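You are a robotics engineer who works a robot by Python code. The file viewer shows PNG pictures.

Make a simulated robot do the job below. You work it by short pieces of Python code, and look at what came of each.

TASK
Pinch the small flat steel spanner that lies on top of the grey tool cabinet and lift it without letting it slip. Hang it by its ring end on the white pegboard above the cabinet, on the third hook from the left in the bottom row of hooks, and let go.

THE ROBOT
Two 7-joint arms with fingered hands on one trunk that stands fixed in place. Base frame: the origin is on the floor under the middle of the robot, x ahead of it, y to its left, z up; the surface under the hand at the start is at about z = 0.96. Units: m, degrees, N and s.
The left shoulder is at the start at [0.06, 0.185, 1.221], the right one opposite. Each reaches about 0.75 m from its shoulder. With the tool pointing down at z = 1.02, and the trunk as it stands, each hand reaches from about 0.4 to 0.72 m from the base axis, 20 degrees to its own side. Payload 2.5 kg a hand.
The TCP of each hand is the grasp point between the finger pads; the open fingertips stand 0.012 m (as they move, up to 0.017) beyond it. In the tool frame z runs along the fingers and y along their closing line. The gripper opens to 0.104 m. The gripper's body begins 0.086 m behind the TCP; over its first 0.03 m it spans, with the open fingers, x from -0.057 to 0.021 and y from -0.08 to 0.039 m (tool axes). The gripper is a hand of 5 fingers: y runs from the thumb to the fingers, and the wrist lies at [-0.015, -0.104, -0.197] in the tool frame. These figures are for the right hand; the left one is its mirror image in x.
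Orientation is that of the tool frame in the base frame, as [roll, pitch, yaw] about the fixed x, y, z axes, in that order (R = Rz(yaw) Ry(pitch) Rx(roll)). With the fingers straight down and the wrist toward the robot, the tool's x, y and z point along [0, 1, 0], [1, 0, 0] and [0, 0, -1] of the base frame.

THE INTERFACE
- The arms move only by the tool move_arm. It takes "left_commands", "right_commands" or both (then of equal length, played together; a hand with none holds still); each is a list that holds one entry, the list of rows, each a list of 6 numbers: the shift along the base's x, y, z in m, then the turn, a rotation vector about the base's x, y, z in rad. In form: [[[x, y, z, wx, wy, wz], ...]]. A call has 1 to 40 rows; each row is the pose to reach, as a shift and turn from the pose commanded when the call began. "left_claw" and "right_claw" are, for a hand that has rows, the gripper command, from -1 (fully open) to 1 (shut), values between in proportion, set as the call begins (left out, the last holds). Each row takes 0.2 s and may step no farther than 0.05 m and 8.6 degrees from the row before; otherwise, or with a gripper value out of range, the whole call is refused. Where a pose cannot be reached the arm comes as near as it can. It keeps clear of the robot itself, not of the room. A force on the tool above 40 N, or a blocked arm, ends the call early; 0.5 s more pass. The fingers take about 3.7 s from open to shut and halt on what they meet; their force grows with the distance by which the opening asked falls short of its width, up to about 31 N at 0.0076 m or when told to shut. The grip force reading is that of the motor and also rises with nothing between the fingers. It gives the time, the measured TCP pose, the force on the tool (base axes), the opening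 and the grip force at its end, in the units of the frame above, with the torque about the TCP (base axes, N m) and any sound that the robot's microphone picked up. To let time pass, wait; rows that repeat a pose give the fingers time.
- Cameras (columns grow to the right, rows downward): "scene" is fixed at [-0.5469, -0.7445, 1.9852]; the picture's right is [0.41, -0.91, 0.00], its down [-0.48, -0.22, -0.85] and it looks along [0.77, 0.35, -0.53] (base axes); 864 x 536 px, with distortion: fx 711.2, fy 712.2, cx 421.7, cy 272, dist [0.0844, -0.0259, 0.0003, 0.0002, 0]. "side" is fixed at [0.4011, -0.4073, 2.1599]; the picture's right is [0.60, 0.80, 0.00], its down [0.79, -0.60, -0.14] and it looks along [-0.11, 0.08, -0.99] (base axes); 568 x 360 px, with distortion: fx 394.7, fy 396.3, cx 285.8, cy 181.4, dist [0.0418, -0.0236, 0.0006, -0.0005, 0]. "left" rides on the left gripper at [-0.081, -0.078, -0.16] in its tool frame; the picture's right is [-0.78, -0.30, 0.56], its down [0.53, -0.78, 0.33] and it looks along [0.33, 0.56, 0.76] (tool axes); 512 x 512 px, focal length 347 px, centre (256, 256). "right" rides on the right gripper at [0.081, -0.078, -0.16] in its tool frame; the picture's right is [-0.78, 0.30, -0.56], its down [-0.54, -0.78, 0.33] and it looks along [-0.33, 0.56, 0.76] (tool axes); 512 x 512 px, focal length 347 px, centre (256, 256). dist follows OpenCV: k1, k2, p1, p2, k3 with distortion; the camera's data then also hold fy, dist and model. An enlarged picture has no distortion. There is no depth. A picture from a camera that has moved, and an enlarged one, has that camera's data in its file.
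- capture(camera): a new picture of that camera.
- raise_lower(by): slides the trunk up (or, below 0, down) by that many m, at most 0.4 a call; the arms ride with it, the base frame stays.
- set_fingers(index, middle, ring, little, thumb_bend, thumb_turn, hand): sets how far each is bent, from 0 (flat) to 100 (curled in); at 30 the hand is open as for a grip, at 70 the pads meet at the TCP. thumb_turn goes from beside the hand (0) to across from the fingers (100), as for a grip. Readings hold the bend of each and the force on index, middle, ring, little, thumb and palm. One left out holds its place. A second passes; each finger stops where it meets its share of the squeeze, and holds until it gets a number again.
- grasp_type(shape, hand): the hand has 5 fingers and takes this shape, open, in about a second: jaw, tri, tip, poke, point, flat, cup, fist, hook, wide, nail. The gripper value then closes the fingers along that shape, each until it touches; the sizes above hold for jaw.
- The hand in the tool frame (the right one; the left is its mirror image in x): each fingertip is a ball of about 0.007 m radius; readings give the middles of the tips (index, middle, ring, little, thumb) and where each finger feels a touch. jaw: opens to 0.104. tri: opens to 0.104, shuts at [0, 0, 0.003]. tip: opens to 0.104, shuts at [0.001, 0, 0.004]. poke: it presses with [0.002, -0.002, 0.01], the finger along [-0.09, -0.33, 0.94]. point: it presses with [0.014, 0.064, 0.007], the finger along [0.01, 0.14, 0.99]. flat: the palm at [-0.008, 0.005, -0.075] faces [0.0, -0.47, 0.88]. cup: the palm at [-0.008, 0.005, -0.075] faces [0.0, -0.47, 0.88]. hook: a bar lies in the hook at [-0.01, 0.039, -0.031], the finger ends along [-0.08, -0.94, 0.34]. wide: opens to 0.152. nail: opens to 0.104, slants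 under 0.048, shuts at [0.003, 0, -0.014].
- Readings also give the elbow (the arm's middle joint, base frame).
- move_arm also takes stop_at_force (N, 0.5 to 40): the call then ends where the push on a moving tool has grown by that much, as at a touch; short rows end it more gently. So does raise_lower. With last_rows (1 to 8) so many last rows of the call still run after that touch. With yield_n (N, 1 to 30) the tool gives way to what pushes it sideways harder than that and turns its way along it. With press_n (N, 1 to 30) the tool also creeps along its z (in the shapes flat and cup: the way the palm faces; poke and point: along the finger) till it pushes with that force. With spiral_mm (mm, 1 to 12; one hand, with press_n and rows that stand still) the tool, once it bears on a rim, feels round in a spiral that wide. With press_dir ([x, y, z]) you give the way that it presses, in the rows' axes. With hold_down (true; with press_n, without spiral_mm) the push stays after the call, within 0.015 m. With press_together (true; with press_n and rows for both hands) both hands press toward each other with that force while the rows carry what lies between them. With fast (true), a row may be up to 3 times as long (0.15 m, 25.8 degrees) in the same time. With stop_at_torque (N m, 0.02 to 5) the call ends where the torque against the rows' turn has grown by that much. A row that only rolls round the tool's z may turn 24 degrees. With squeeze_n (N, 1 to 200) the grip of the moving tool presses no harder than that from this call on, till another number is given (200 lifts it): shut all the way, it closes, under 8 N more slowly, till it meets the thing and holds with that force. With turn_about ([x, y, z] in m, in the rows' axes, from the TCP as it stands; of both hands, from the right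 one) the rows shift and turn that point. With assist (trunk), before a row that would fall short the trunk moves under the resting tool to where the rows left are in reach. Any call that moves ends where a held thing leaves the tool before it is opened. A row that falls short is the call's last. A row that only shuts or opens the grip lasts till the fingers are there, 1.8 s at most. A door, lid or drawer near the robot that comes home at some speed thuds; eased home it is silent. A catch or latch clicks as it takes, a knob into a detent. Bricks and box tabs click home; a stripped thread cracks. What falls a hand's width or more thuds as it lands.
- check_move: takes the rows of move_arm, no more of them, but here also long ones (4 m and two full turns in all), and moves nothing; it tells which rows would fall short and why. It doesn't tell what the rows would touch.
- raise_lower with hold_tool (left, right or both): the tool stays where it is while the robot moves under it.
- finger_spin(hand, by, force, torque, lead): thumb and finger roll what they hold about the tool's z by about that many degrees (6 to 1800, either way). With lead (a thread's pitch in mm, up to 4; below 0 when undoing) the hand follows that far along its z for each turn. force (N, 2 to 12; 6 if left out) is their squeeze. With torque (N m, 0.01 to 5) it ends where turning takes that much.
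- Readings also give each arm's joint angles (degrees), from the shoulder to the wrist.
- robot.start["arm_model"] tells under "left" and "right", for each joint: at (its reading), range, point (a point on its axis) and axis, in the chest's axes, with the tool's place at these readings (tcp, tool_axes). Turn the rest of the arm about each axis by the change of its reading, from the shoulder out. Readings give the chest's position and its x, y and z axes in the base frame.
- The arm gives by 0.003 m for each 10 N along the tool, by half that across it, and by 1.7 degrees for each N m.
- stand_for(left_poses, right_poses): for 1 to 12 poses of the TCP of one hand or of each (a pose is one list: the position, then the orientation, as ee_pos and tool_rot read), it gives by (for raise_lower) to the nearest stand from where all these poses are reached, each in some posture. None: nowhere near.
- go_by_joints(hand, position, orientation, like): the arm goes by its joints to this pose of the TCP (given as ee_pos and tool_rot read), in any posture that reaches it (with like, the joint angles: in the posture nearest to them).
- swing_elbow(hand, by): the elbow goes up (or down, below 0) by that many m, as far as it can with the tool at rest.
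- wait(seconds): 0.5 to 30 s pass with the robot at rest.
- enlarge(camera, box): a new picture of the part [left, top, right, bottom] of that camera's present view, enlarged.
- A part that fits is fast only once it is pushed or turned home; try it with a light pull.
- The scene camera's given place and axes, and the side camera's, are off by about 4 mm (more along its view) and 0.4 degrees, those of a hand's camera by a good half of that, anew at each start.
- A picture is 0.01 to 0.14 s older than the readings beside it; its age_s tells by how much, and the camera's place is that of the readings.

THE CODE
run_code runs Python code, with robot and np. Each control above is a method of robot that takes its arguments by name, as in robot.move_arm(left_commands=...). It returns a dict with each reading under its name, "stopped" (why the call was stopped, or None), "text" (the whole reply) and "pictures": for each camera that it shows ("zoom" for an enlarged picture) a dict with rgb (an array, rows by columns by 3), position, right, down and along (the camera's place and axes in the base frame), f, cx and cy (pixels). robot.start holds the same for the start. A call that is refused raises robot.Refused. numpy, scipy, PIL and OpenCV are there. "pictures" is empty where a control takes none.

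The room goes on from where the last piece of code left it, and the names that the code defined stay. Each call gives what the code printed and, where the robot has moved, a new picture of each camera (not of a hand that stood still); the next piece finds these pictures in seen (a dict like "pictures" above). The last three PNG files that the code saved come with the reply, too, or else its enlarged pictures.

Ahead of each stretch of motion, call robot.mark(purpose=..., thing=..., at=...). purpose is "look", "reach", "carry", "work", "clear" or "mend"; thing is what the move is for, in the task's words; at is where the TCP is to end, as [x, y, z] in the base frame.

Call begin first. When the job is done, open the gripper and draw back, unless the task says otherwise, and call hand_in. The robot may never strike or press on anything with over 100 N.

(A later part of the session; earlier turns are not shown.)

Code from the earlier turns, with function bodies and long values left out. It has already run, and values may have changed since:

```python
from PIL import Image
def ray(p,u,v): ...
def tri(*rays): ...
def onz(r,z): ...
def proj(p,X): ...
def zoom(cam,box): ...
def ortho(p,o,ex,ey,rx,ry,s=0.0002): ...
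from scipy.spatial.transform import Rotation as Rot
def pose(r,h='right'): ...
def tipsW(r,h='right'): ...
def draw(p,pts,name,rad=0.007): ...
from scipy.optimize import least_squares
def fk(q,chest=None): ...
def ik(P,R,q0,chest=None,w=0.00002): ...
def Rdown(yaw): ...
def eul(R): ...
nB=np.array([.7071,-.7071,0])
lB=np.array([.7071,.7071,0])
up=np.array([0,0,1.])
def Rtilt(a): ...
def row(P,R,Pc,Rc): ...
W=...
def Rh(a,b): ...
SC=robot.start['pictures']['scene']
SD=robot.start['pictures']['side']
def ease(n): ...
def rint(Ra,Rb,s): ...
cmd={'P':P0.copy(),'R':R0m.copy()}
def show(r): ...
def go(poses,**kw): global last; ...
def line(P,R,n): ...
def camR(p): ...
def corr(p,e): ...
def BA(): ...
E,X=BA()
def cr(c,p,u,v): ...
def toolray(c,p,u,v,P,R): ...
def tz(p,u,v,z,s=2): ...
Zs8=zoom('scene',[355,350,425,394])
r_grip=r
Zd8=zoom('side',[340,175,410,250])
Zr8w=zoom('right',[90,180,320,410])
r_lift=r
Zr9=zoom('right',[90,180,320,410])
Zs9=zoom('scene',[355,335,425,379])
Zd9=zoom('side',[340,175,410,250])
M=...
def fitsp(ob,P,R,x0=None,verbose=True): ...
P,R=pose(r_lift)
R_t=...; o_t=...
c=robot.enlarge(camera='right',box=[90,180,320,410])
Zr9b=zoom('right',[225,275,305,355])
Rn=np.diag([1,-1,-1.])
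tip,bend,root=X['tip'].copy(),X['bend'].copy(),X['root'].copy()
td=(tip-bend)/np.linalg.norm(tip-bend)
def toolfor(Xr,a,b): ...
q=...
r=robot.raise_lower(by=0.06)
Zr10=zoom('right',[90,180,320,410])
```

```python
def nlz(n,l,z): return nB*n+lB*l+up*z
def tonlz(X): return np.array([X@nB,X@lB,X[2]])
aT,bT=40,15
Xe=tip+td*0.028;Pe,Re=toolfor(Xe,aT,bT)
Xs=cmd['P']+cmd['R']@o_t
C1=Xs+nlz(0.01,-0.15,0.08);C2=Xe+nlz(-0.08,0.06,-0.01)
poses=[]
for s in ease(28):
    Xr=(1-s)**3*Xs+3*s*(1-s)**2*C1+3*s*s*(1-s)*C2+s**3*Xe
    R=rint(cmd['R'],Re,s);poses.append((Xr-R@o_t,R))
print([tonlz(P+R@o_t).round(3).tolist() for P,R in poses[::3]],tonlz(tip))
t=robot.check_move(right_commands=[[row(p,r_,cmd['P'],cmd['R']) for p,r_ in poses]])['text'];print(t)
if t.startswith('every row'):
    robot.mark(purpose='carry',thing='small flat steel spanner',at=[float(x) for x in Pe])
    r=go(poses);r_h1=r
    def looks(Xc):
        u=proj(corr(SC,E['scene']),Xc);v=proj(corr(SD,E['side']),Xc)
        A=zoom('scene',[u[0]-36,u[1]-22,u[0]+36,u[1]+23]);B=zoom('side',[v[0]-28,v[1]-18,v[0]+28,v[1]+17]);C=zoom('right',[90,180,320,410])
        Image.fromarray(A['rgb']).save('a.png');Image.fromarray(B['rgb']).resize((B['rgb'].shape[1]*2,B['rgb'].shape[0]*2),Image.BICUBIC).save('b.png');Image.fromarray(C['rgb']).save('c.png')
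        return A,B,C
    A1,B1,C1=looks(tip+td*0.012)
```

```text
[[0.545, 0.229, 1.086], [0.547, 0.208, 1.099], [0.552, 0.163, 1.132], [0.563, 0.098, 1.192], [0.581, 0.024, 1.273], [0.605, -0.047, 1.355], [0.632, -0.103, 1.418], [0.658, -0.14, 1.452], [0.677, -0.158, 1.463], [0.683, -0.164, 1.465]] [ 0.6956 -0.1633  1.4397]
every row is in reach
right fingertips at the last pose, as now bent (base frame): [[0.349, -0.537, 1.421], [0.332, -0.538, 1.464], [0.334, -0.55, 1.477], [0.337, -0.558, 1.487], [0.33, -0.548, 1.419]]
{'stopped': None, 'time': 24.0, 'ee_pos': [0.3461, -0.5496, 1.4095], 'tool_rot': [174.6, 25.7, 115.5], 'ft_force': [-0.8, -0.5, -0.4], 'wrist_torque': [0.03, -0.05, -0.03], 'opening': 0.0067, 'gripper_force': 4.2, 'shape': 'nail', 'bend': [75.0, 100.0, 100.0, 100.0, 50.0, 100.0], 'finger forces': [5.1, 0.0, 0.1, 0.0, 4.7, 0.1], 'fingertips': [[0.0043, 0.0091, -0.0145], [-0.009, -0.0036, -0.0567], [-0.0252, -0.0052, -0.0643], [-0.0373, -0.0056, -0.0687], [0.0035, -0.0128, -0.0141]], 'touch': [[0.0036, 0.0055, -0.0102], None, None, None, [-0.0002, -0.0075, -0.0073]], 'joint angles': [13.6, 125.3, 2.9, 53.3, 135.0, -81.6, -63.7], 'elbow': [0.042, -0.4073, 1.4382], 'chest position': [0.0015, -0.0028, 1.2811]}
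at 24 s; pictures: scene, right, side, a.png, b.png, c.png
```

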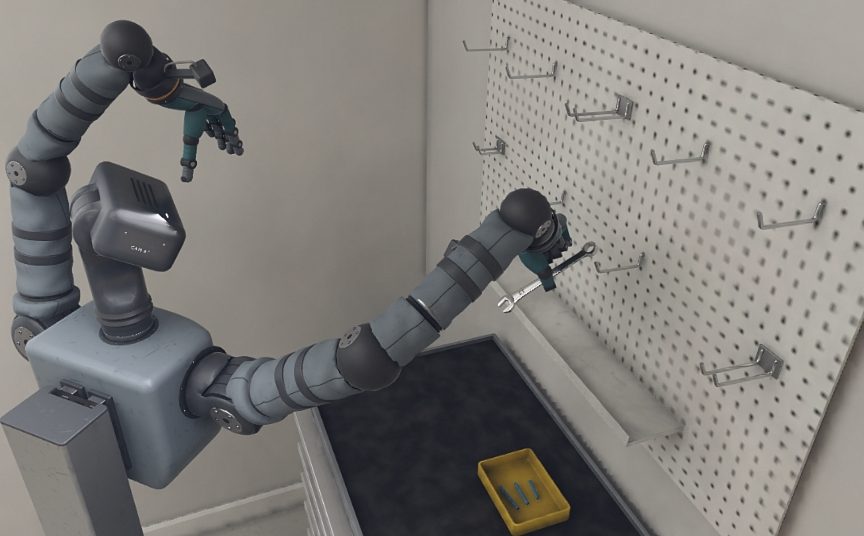

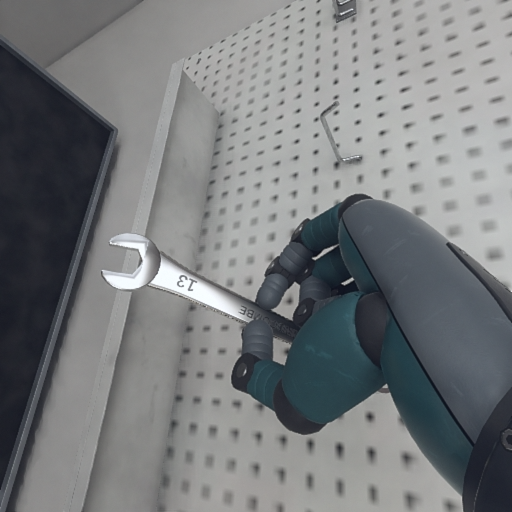

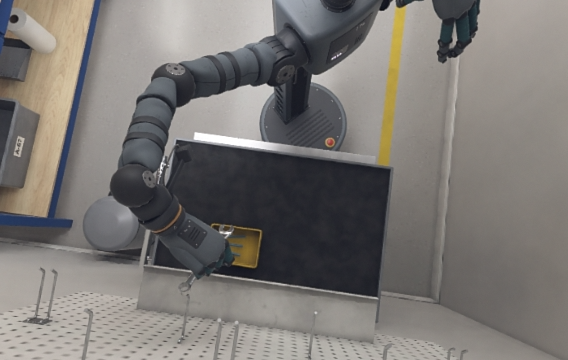

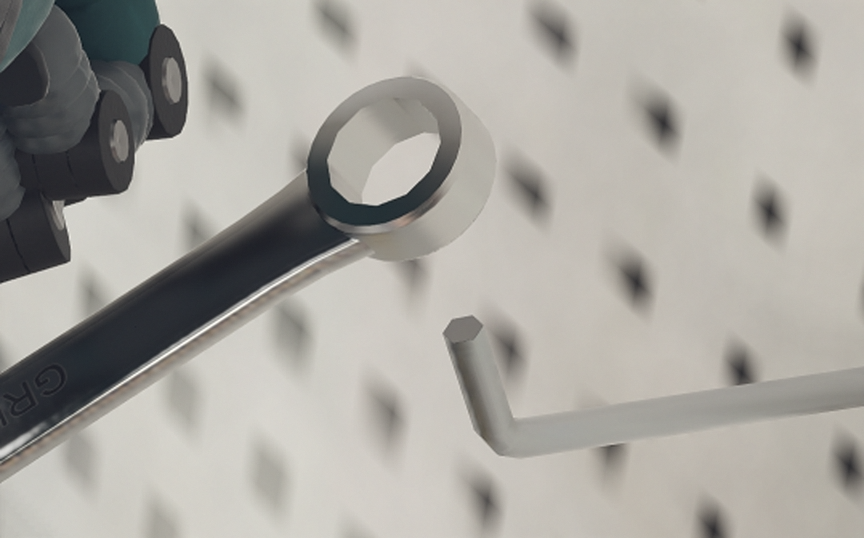

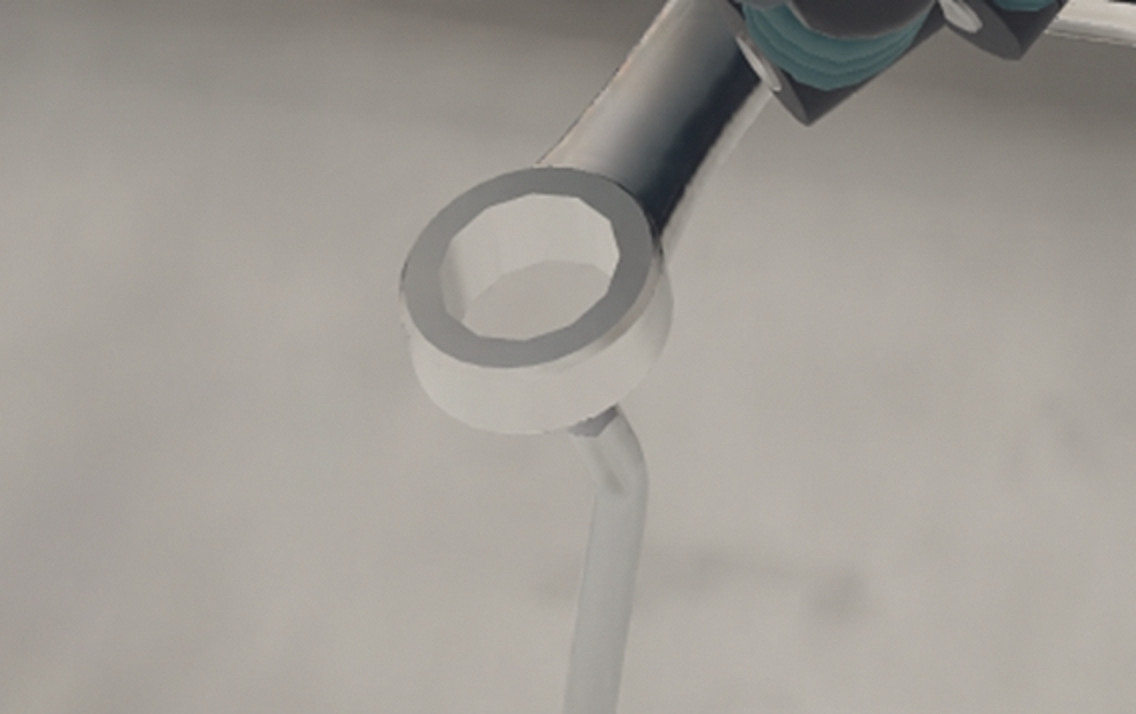

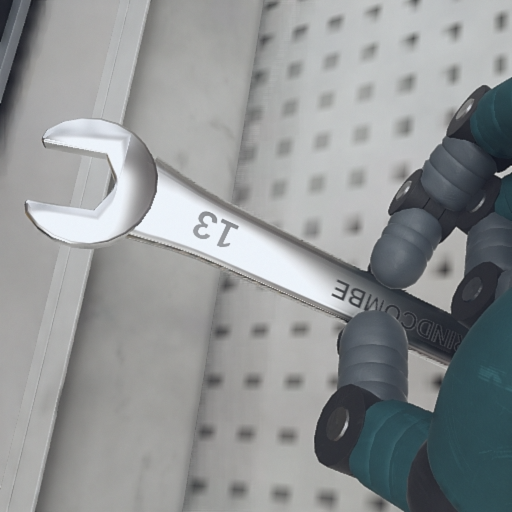

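```python
def two(A,B,a,b): return tri(cr('scene',A,*a),cr('side',B,b[0]/2,b[1]/2))
rt=two(A1,B1,(384,151),(529,266));rb=two(A1,B1,(418,186),(542,333));tp=two(A1,B1,(463,328),(593,420))
print(rt,rb,tp,tip)
axr=rb[0]-rt[0];print('thick',np.linalg.norm(axr),tonlz(axr/np.linalg.norm(axr)))
rc=(rt[0]+rb[0])/2;print('ring centre',tonlz(rc),'planned',tonlz(Xe))
P,R=pose(r_h1)
o2,R2=fitsp([('right',C1,'cA',(94,210),.0003),('right',C1,'cB',(107,154),.0003),('right',C1,'tA',(26,202),.0004),('right',C1,'tB',(43,138),.0004),('right',C1,'13',(215,229),.0005),('right',C1,'E',(335,290),.0005),('scene',A1,'ring',(384,151),.001),('side',B1,'ring',(529/2,266/2),.001)],P,R)
print('axis',tonlz(R@R2@[0,0,-1]),'handle',tonlz(R@R2@[1,0,0]))
sA=((rc-A1['position'])@A1['along'])/A1['f'];print('mm/px',sA*1000,'hole',122*sA,'wire',39*sA)
```

```text
(array([ 0.3647, -0.5965,  1.4684]), [0.0, 0.0]) (array([ 0.3695, -0.6005,  1.4619]), [0.0001, 0.0001]) (array([ 0.3771, -0.6073,  1.4394]), [0.0002, 0.0002]) [ 0.3764 -0.6073  1.4397]
thick 0.008942192217821717 [ 0.6922  0.0656 -0.7187]
ring centre [ 0.6827 -0.1636  1.4652] planned [ 0.6832 -0.1636  1.4648]
ring in tool [-0.0725 -0.     -0.0279] rot deg [-10.7 -14.2  -1.5] grip pt [ 0.0031 -0.0002 -0.0087] res [-0.3  0.2  0.5 -0.7 -0.2 -0.6 -0.3  1.1  0.   0.8 -0.2 -1.   0.5 -0.4
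 -0.7  0.2 -0.4 -0.5 -0.1]
axis [ 0.6773  0.0527 -0.7338] handle [-0.7161  0.276  -0.6411]
mm/px 0.12092449339780485 hole 0.014752788194532192 wire 0.004716055242514389
at 24 s; pictures: none, as the robot has not moved
```

```python
o_t,R_t=o2,R2
print(cmd['P'],P,rc-R@o_t,np.degrees(Rot.from_matrix(R@cmd['R'].T).as_rotvec()))
cmd['R']=R.copy();cmd['P']=rc-R@o_t
wire=np.vstack([np.linspace(tip,bend,60),np.linspace(bend,root,200)])
def clear(Xr,axis):
    d=wire-Xr;h=d@axis;rad=np.linalg.norm(d-np.outer(h,axis),axis=1)
    dr=np.maximum(0.0071-rad,rad-0.0107);dh=abs(h)-0.00445
    return (np.where((dr>0)|(dh>0),np.hypot(np.maximum(dr,0),np.maximum(dh,0)),np.maximum(dr,dh))).min()-0.00235
Xg=tip-td*0.010;Pe,Re=toolfor(Xg,41,13)
poses=[]
for s in ease(10):
    Rr=rint(cmd['R'],Re,s);Xr=rc+(Xg-rc)*s;poses.append((Xr-Rr@o_t,Rr))
print([round(clear(p+r_@o_t,r_@R_t@[0,0,1])*1000,1) for p,r_ in poses])
robot.mark(purpose='carry',thing='spanner ring onto the third hook from the left in the bottom row',at=[float(x) for x in Pe])
r=go(poses,stop_at_force=3);r_h2=r
A2,B2,C2=looks(bend)
```

```text
[ 0.3464 -0.5491  1.4095] [ 0.3461 -0.5496  1.4095] [ 0.3465 -0.5492  1.4087] [0.2207 0.0209 0.4009]
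[np.float64(19.7), np.float64(17.1), np.float64(13.1), np.float64(8.3), np.float64(4.2), np.float64(3.4), np.float64(3.4), np.float64(3.3), np.float64(3.4), np.float64(3.4)]
{'stopped': None, 'time': 26.4, 'ee_pos': [0.3558, -0.5629, 1.3752], 'tool_rot': [179.4, 25.5, 117.6], 'ft_force': [-0.5, 0.5, -0.9], 'wrist_torque': [-0.03, -0.04, 0.0], 'opening': 0.0067, 'gripper_force': 5.3, 'shape': 'nail', 'bend': [75.0, 100.0, 100.0, 100.0, 50.0, 100.0], 'finger forces': [5.1, 0.1, 0.0, 0.0, 4.7, 0.0], 'fingertips': [[0.0043, 0.0091, -0.0145], [-0.009, -0.0036, -0.0567], [-0.0252, -0.0052, -0.0643], [-0.0373, -0.0056, -0.0687], [0.0035, -0.0128, -0.0141]], 'touch': [[0.0031, 0.0047, -0.0105], None, None, None, [-0.0002, -0.0078, -0.0068]], 'joint angles': [11.1, 122.8, 1.8, 54.4, 132.2, -79.8, -65.6], 'elbow': [0.0496, -0.4099, 1.4271], 'chest position': [0.0016, -0.0029, 1.2811]}
at 26 s; pictures: scene, right, side, a.png, b.png, c.png
```

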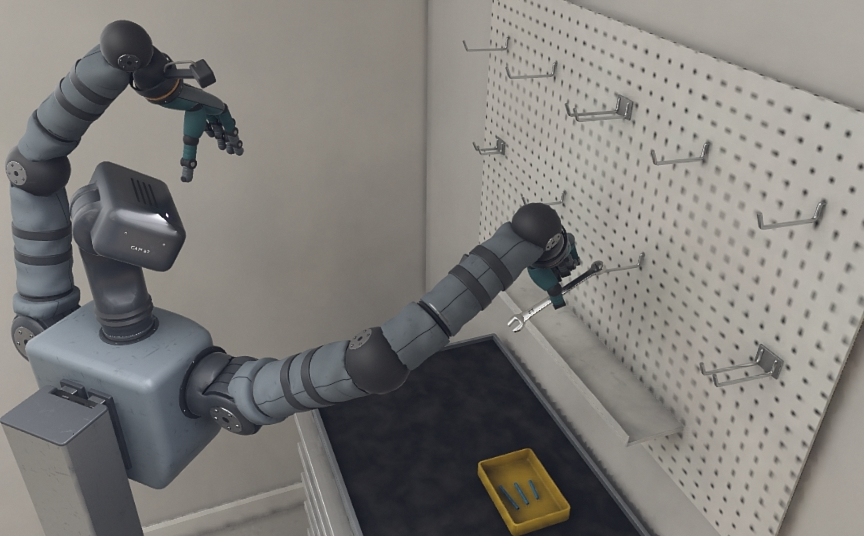

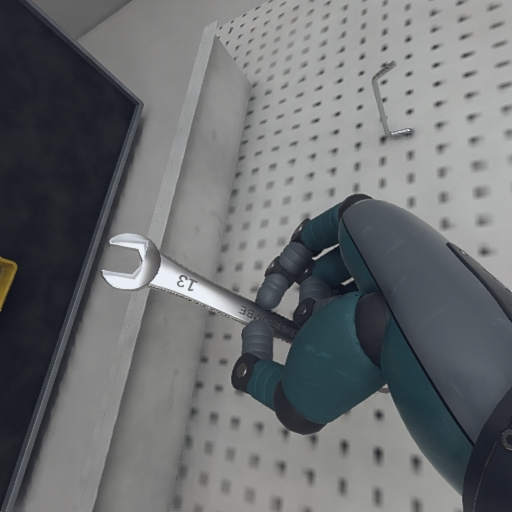

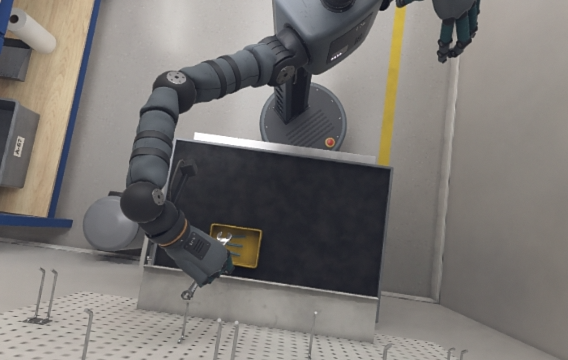

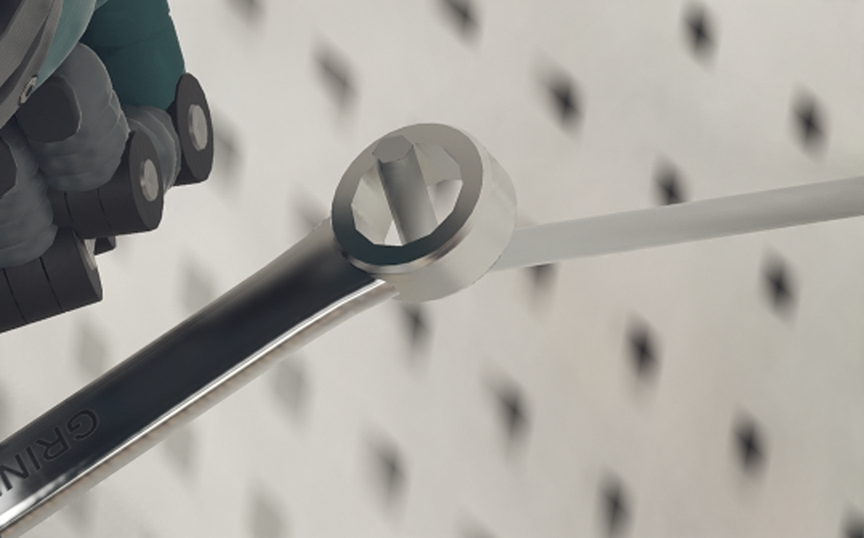

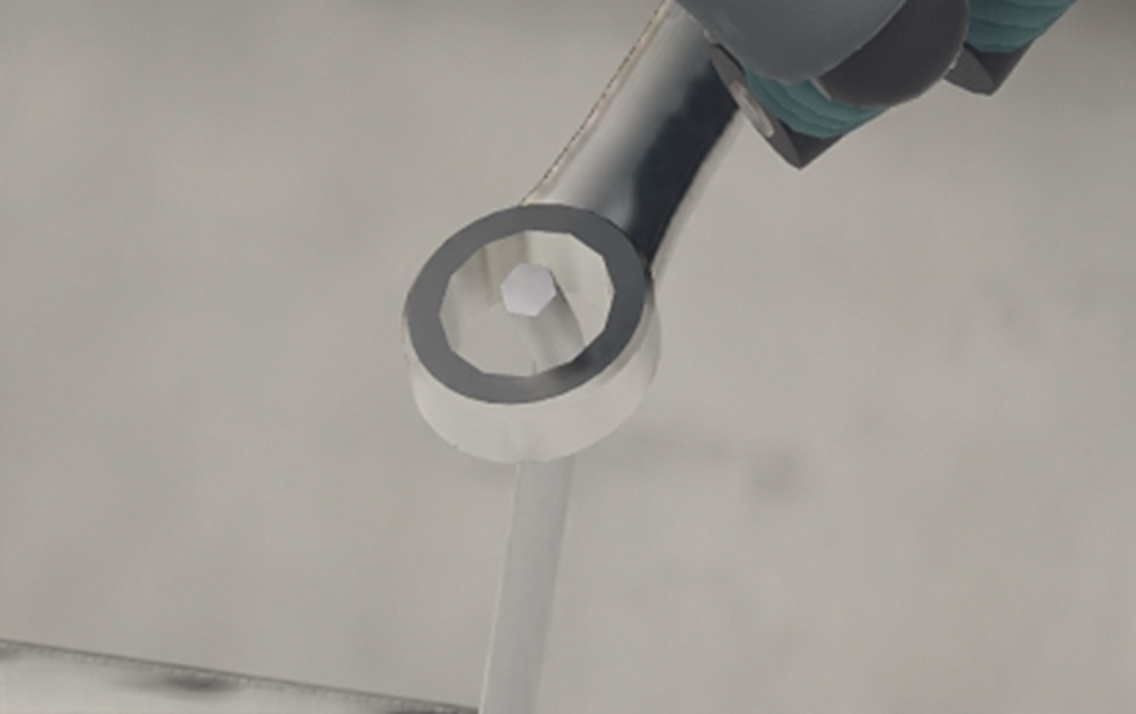

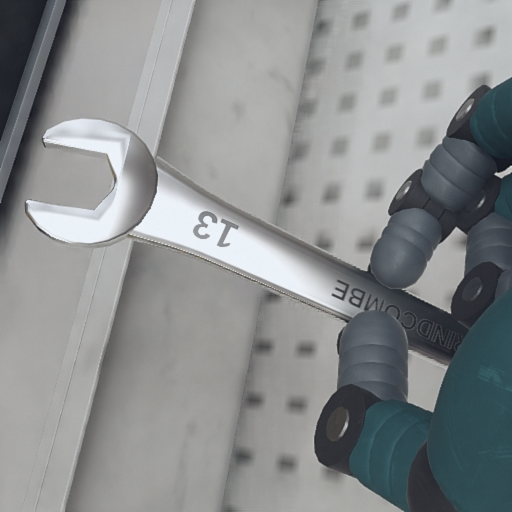

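```python
rt=two(A2,B2,(407,194),(527,303));print(rt)
axis=cmd['R']@R_t@[0,0,-1];rc=rt[0]+axis*0.00445;print(tonlz(rc),tonlz(Xg),tonlz(bend))
cmd['P']=rc-cmd['R']@o_t
from scipy.interpolate import PchipInterpolator
sd=(root-bend)/np.linalg.norm(root-bend)
def best(Xc,a):
    axis=Rtilt(a)[:,2];e=Rtilt(a)[:,0]
    c=[(clear(Xc+e*t,axis),t) for t in np.arange(-.005,.005,.0001)];m=max(c);return Xc+e*m[1],m[0]
keys=[(0,rc,41,13)]
for u,Xc,a,b in [(0.17,bend+td*0.005,48,11),(0.34,bend,57,8),(0.52,bend+sd*0.005,67,5),(0.72,bend+sd*0.013,78,2),(1,bend+sd*0.028,87,0)]:
    Xb,m=best(Xc,a);keys.append((u,Xb,a,b));print(tonlz(Xb),m)
sp=PchipInterpolator([k[0] for k in keys],[np.r_[k[1],k[2],k[3]] for k in keys])
n=22;us=0.5*ease(n)+0.5*np.arange(1,n+1)/n
poses=[toolfor(v[:3],v[3],v[4]) for v in sp(us)]
print([round(float(clear(p+r_@o_t,r_@R_t@[0,0,1]))*1000,1) for p,r_ in poses])
print(robot.check_move(right_commands=[[row(p,r_,cmd['P'],cmd['R']) for p,r_ in poses]])['text'])
for p,r_ in poses[::7]:
    print('jaw',tonlz(p+r_@(o_t+R_t@[.162,0,0])),'cam',tonlz(p+r_@[.081,-.078,-.16]),'tip in tool',r_.T@(tip-p),r_.T@(bend-p))
```

```text
(array([ 0.377 , -0.6098,  1.4335]), [0.0, 0.0])
[ 0.7007 -0.1646  1.4301] [ 0.7    -0.1632  1.4307] [ 0.7044 -0.1631  1.4218]
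[ 0.7023 -0.1631  1.4264] 0.002699456797306526
[ 0.7054 -0.1631  1.4233] 0.0029500000000000745
[ 0.7094 -0.1631  1.4216] 0.002904837593707968
[ 0.7174 -0.1631  1.4211] 0.003975355908667032
[ 0.7324 -0.1631  1.4203] 0.004743427497919174
[2.6, 2.7, 2.7, 2.6, 2.7, 2.6, 2.7, 3.0, 3.0, 2.8, 2.8, 3.0, 3.4, 3.8, 4.0, 4.2, 4.3, 4.5, 4.6, 4.6, 4.7, 4.7]
every row is in reach
right fingertips at the last pose, as now bent (base frame): [[0.405, -0.62, 1.344], [0.374, -0.595, 1.369], [0.371, -0.595, 1.387], [0.37, -0.594, 1.4], [0.386, -0.631, 1.346]]
jaw [ 0.5833 -0.1286  1.324 ] cam [ 0.4904 -0.1829  1.479 ] tip in tool [-0.0722 -0.0004 -0.0394] [-0.0717  0.0022 -0.0196]
jaw [ 0.6163 -0.1399  1.29  ] cam [ 0.49   -0.1913  1.4205] tip in tool [-0.0762 -0.0022 -0.0461] [-0.0708 -0.0002 -0.0271]
jaw [ 0.6847 -0.1576  1.2626] cam [ 0.5199 -0.2044  1.3418] tip in tool [-0.0796 -0.0045 -0.0554] [-0.0674 -0.0025 -0.0399]
jaw [ 0.7239 -0.1631  1.2585] cam [ 0.5491 -0.2084  1.3133] tip in tool [-0.0803 -0.0072 -0.068 ] [-0.0658 -0.0053 -0.0545]
at 26 s; pictures: scene, side
```

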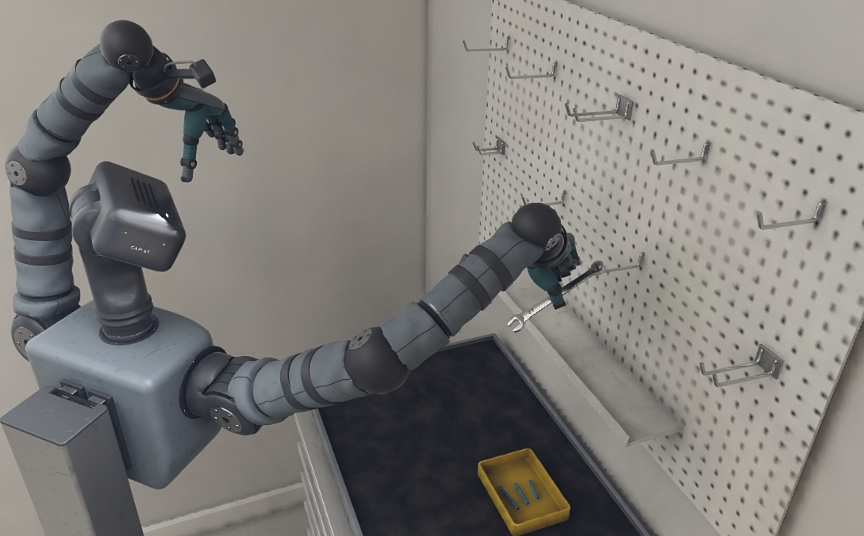

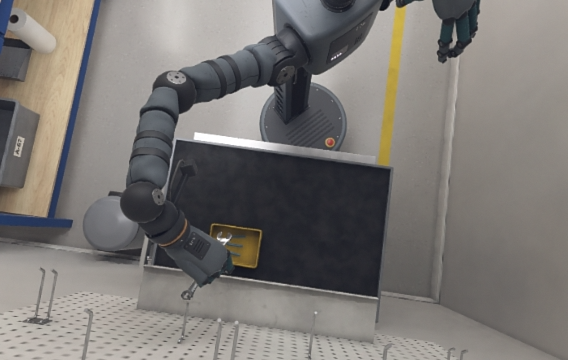

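```python
keys[-1]=(1,bend+sd*0.026-up*0.0032,88,0)
keys[-2]=(0.72,keys[-2][1]-up*0.0005,78,2)
sp=PchipInterpolator([k[0] for k in keys],[np.r_[k[1],k[2],k[3]] for k in keys])
poses=[toolfor(v[:3],v[3],v[4]) for v in sp(us)]
print([round(float(clear(p+r_@o_t,r_@R_t@[0,0,1]))*1000,1) for p,r_ in poses])
robot.mark(purpose='carry',thing='spanner ring onto the third hook from the left in the bottom row',at=[float(x) for x in poses[-1][0]])
r=go(poses,stop_at_force=3.5);r_h3=r
A3,B3,C3=looks(bend+sd*0.02)
```

```text
[2.6, 2.7, 2.7, 2.6, 2.7, 2.6, 2.7, 3.0, 2.9, 2.9, 2.9, 3.0, 3.2, 3.4, 3.5, 3.4, 3.2, 2.9, 2.6, 2.2, 1.9, 1.5]
{'stopped': None, 'time': 31.8, 'ee_pos': [0.4059, -0.6359, 1.3417], 'tool_rot': [-179.9, 73.9, 124.2], 'ft_force': [0.2, 0.5, 0.0], 'wrist_torque': [0.03, 0.02, -0.01], 'opening': 0.0067, 'gripper_force': 5.4, 'shape': 'nail', 'bend': [75.0, 100.0, 100.0, 100.0, 50.0, 100.0], 'finger forces': [5.4, 0.1, 0.1, 0.0, 4.8, 0.0], 'fingertips': [[0.0043, 0.0091, -0.0145], [-0.009, -0.0036, -0.0567], [-0.0252, -0.0052, -0.0643], [-0.0373, -0.0056, -0.0687], [0.0035, -0.0128, -0.0141]], 'touch': [[0.0028, 0.005, -0.0104], None, None, None, [0.0006, -0.0081, -0.0071]], 'joint angles': [58.5, 113.5, -45.7, 88.0, 104.7, -27.7, -83.1], 'elbow': [-0.0086, -0.4346, 1.3423], 'chest position': [0.0013, -0.0031, 1.2809]}
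at 32 s; pictures: scene, right, side, a.png, b.png, c.png
```

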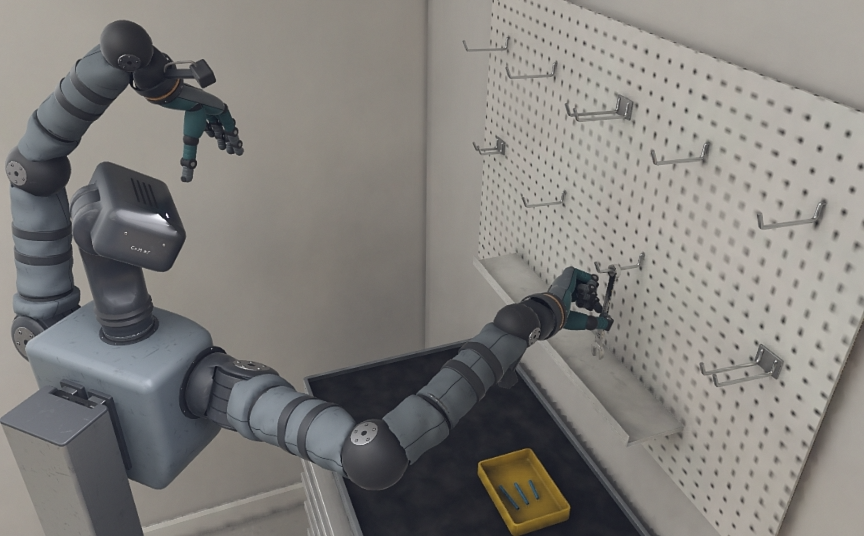

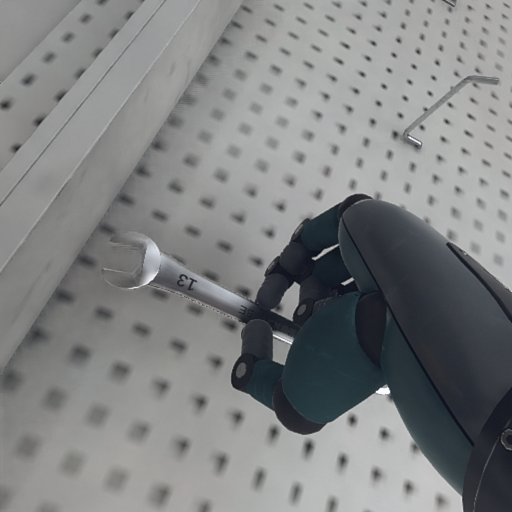

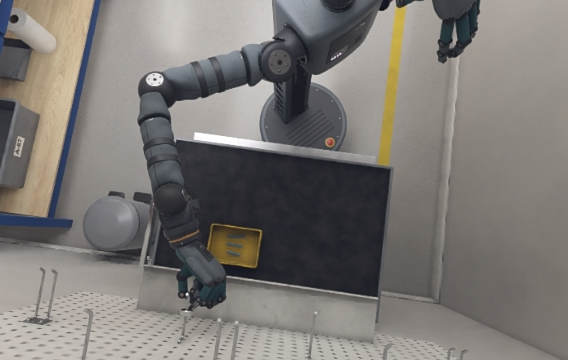

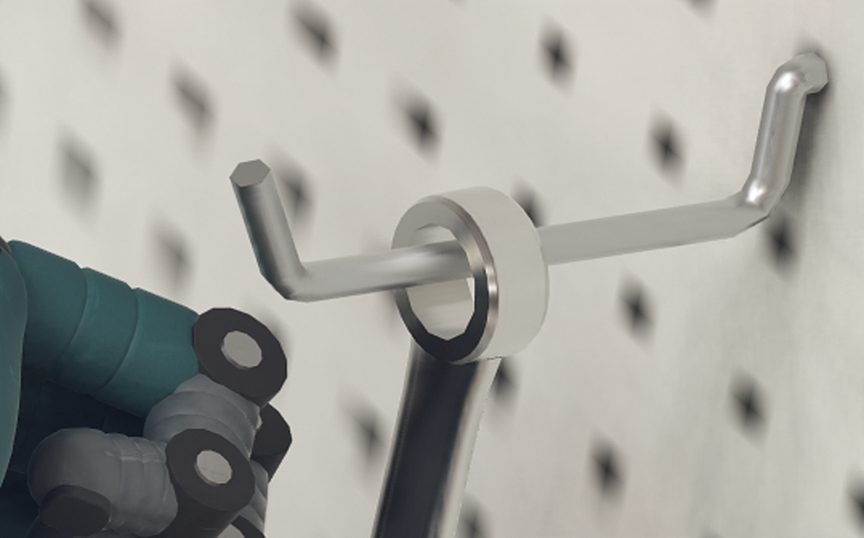

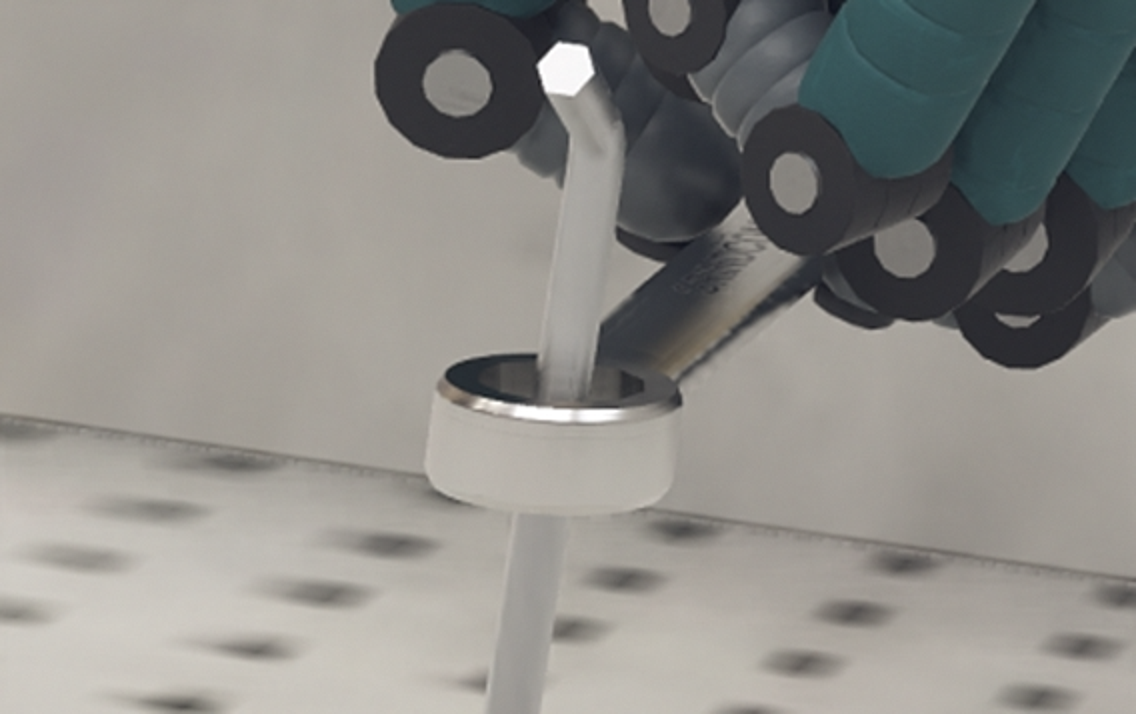

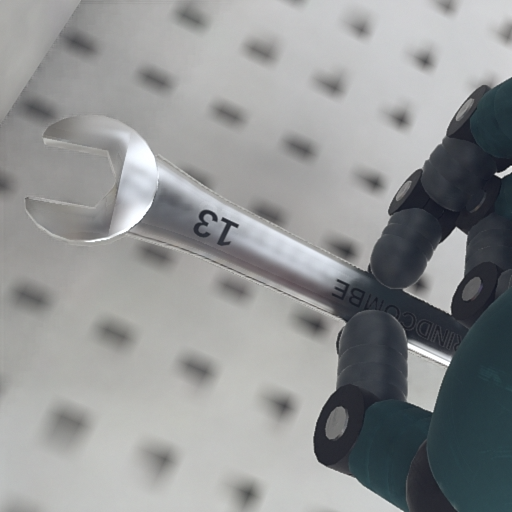

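```python
Pq=cmd['P']-up*0.001
robot.mark(purpose='clear',thing='small flat steel spanner',at=[float(x) for x in Pq])
r=go([(Pq,cmd['R'])]*4,right_claw=0.3)
Zx=zoom('scene',[530,245,690,365]);Image.fromarray(Zx['rgb']).save('a.png')
```

```text
{'stopped': None, 'time': 33.7, 'ee_pos': [0.4033, -0.6367, 1.3407], 'tool_rot': [-179.9, 73.9, 124.2], 'ft_force': [-0.5, -0.1, -0.1], 'mean force': [-0.28, -0.37, 0.05], 'wrist_torque': [0.01, 0.03, 0.01], 'opening': 0.0358, 'gripper_force': 0.1, 'shape': 'nail', 'bend': [67.0, 93.0, 95.0, 96.0, 46.0, 100.0], 'finger forces': [0.0, 0.0, 0.1, 0.0, 0.0, 0.1], 'fingertips': [[0.0013, 0.0252, -0.0134], [-0.0088, -0.0029, -0.0465], [-0.0253, -0.0068, -0.0562], [-0.0374, -0.0076, -0.0622], [0.0016, -0.0257, -0.0154]], 'joint angles': [58.5, 113.4, -46.1, 88.0, 104.7, -27.5, -83.1], 'elbow': [-0.0145, -0.4385, 1.3417], 'chest position': [0.0012, -0.0029, 1.281]}
at 34 s; pictures: scene, right, side, a.png
```

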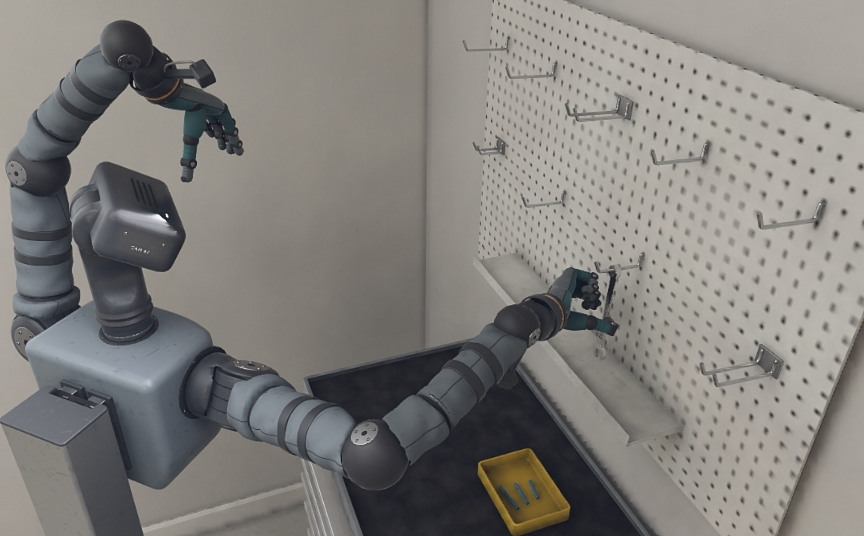

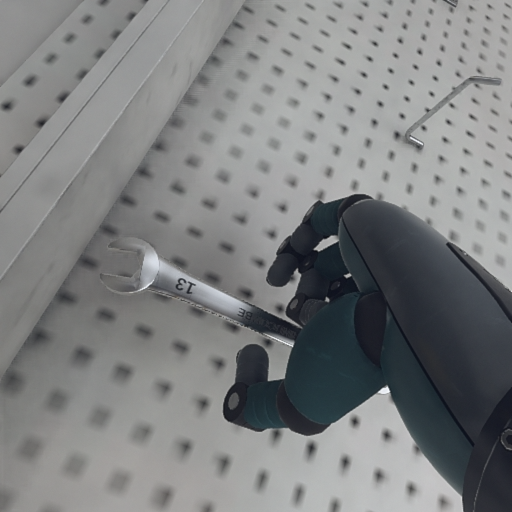

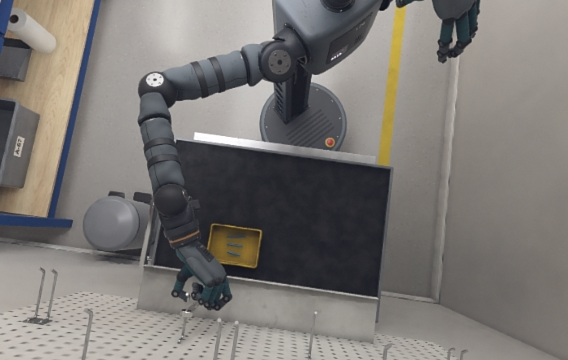

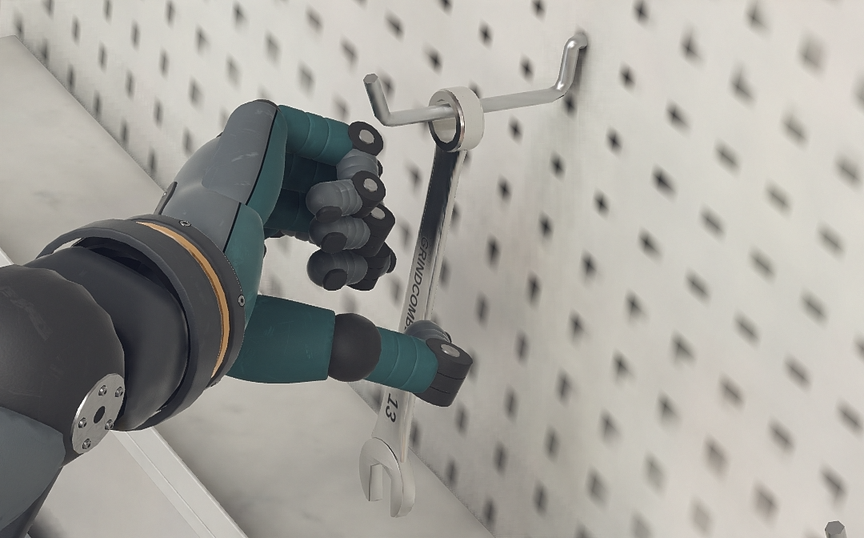

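```python
Pq=cmd['P']-nB*0.13+lB*0.01
poses=line(Pq,cmd['R'],9)
t=robot.check_move(right_commands=[[row(p,r_,cmd['P'],cmd['R']) for p,r_ in poses]])['text'];print(t)
if t.startswith('every row'):
    robot.mark(purpose='clear',thing='small flat steel spanner',at=[float(x) for x in Pq])
    r=go(poses,right_claw=-1)
    Zx=zoom('scene',[530,245,690,365]);Image.fromarray(Zx['rgb']).save('a.png')
    Zy=zoom('scene',[440,20,864,460]);Image.fromarray(Zy['rgb']).save('b.png')
```

```text
every row is in reach
right fingertips at the last pose, as now bent (base frame): [[0.333, -0.512, 1.342], [0.294, -0.504, 1.362], [0.288, -0.502, 1.379], [0.286, -0.501, 1.393], [0.291, -0.54, 1.343]]
{'stopped': None, 'time': 35.9, 'ee_pos': [0.3217, -0.5362, 1.3384], 'tool_rot': [-179.9, 74.0, 124.2], 'ft_force': [0.3, -0.1, 0.6], 'wrist_torque': [0.0, -0.03, -0.02], 'opening': 0.0958, 'gripper_force': 0.0, 'shape': 'nail', 'bend': [31.0, 93.0, 95.0, 96.0, 35.0, 97.0], 'finger forces': [0.0, 0.1, 0.1, 0.1, 0.0, 0.1], 'fingertips': [[-0.0004, 0.0569, 0.0026], [-0.0088, -0.0029, -0.0465], [-0.0247, -0.0069, -0.0558], [-0.0361, -0.0083, -0.0618], [0.0002, -0.0595, 0.0015]], 'joint angles': [68.3, 138.5, -54.3, 121.4, 95.0, -22.6, -60.2], 'elbow': [-0.1153, -0.3755, 1.3629], 'chest position': [0.0011, -0.0033, 1.2809]}
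at 36 s; pictures: scene, right, side, a.png, b.png
```

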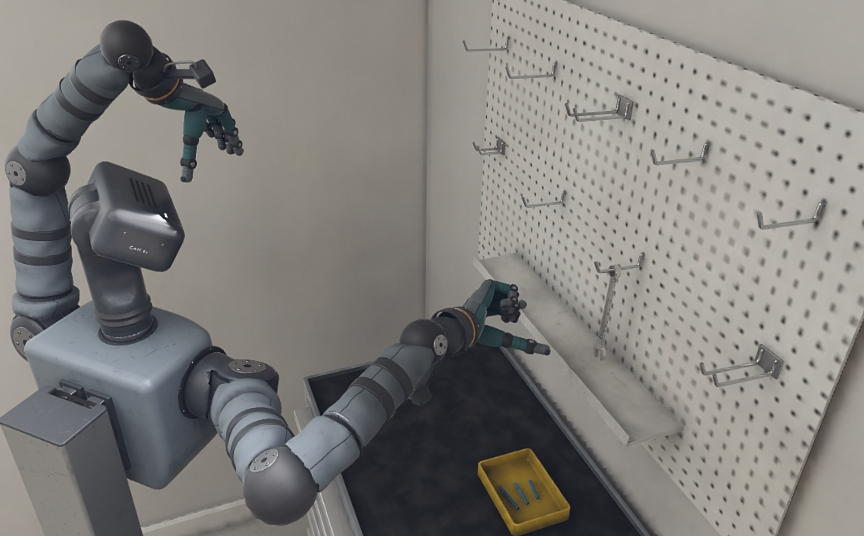

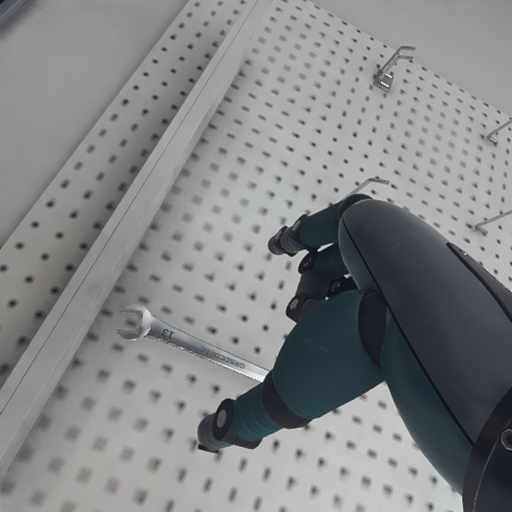

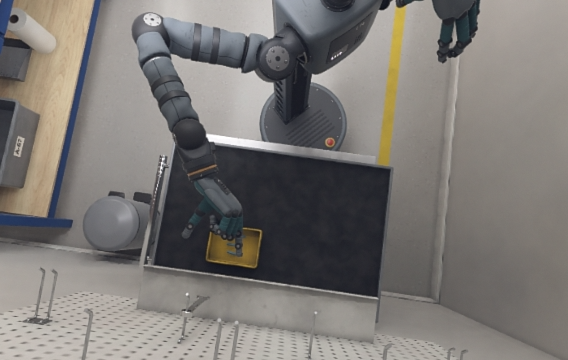

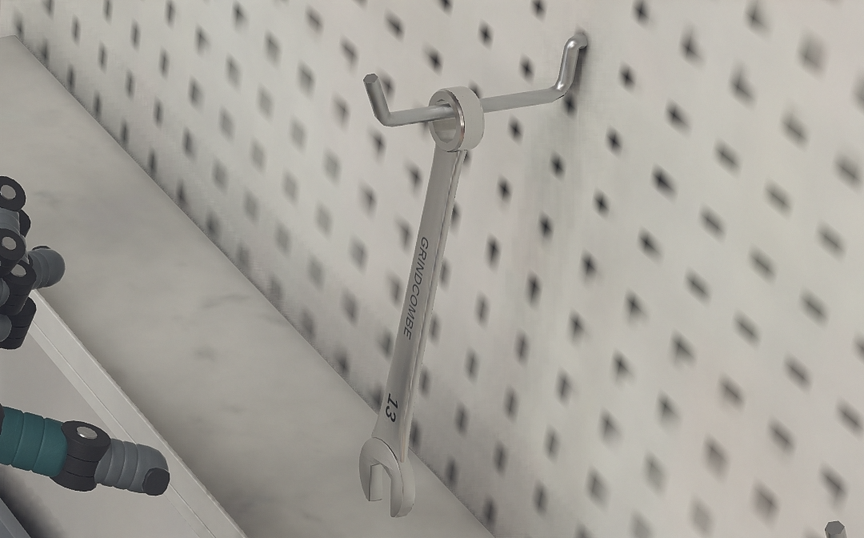

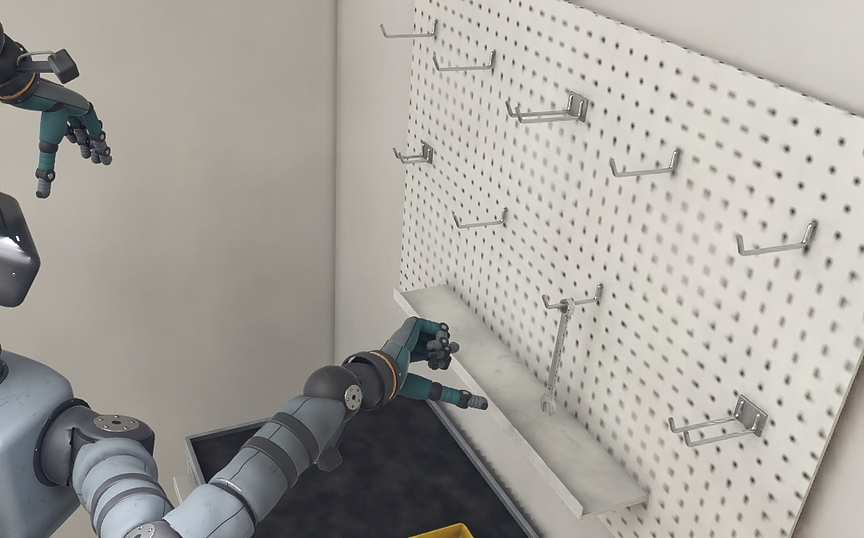

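```python
for nm,uv in [('top1',(436,20)),('top2',(493,51)),('top3',(578,96)),('top4',(678,150)),('top5',(813,223)),('bot1',(427,143)),('bot2',(505,209)),('bot3',(601,285)),('bot4',(753,406))]:
    o,d=cr('scene',Zy,*uv);print(nm,tonlz(o+d*(0.777-o@nB)/(d@nB)))
```

```text
top1 [0.777  0.3199 1.6432]
top2 [0.777  0.1438 1.6424]
top3 [ 0.777  -0.06    1.6427]
top4 [ 0.777  -0.2397  1.642 ]
top5 [ 0.777  -0.417   1.6413]
bot1 [0.777  0.3224 1.4426]
bot2 [0.777  0.0667 1.437 ]
bot3 [ 0.777  -0.1639  1.4383]
bot4 [ 0.777  -0.4173  1.439 ]
at 36 s; pictures: none, as the robot has not moved
```

Request:
hand_in()

```text
Handed in.
```

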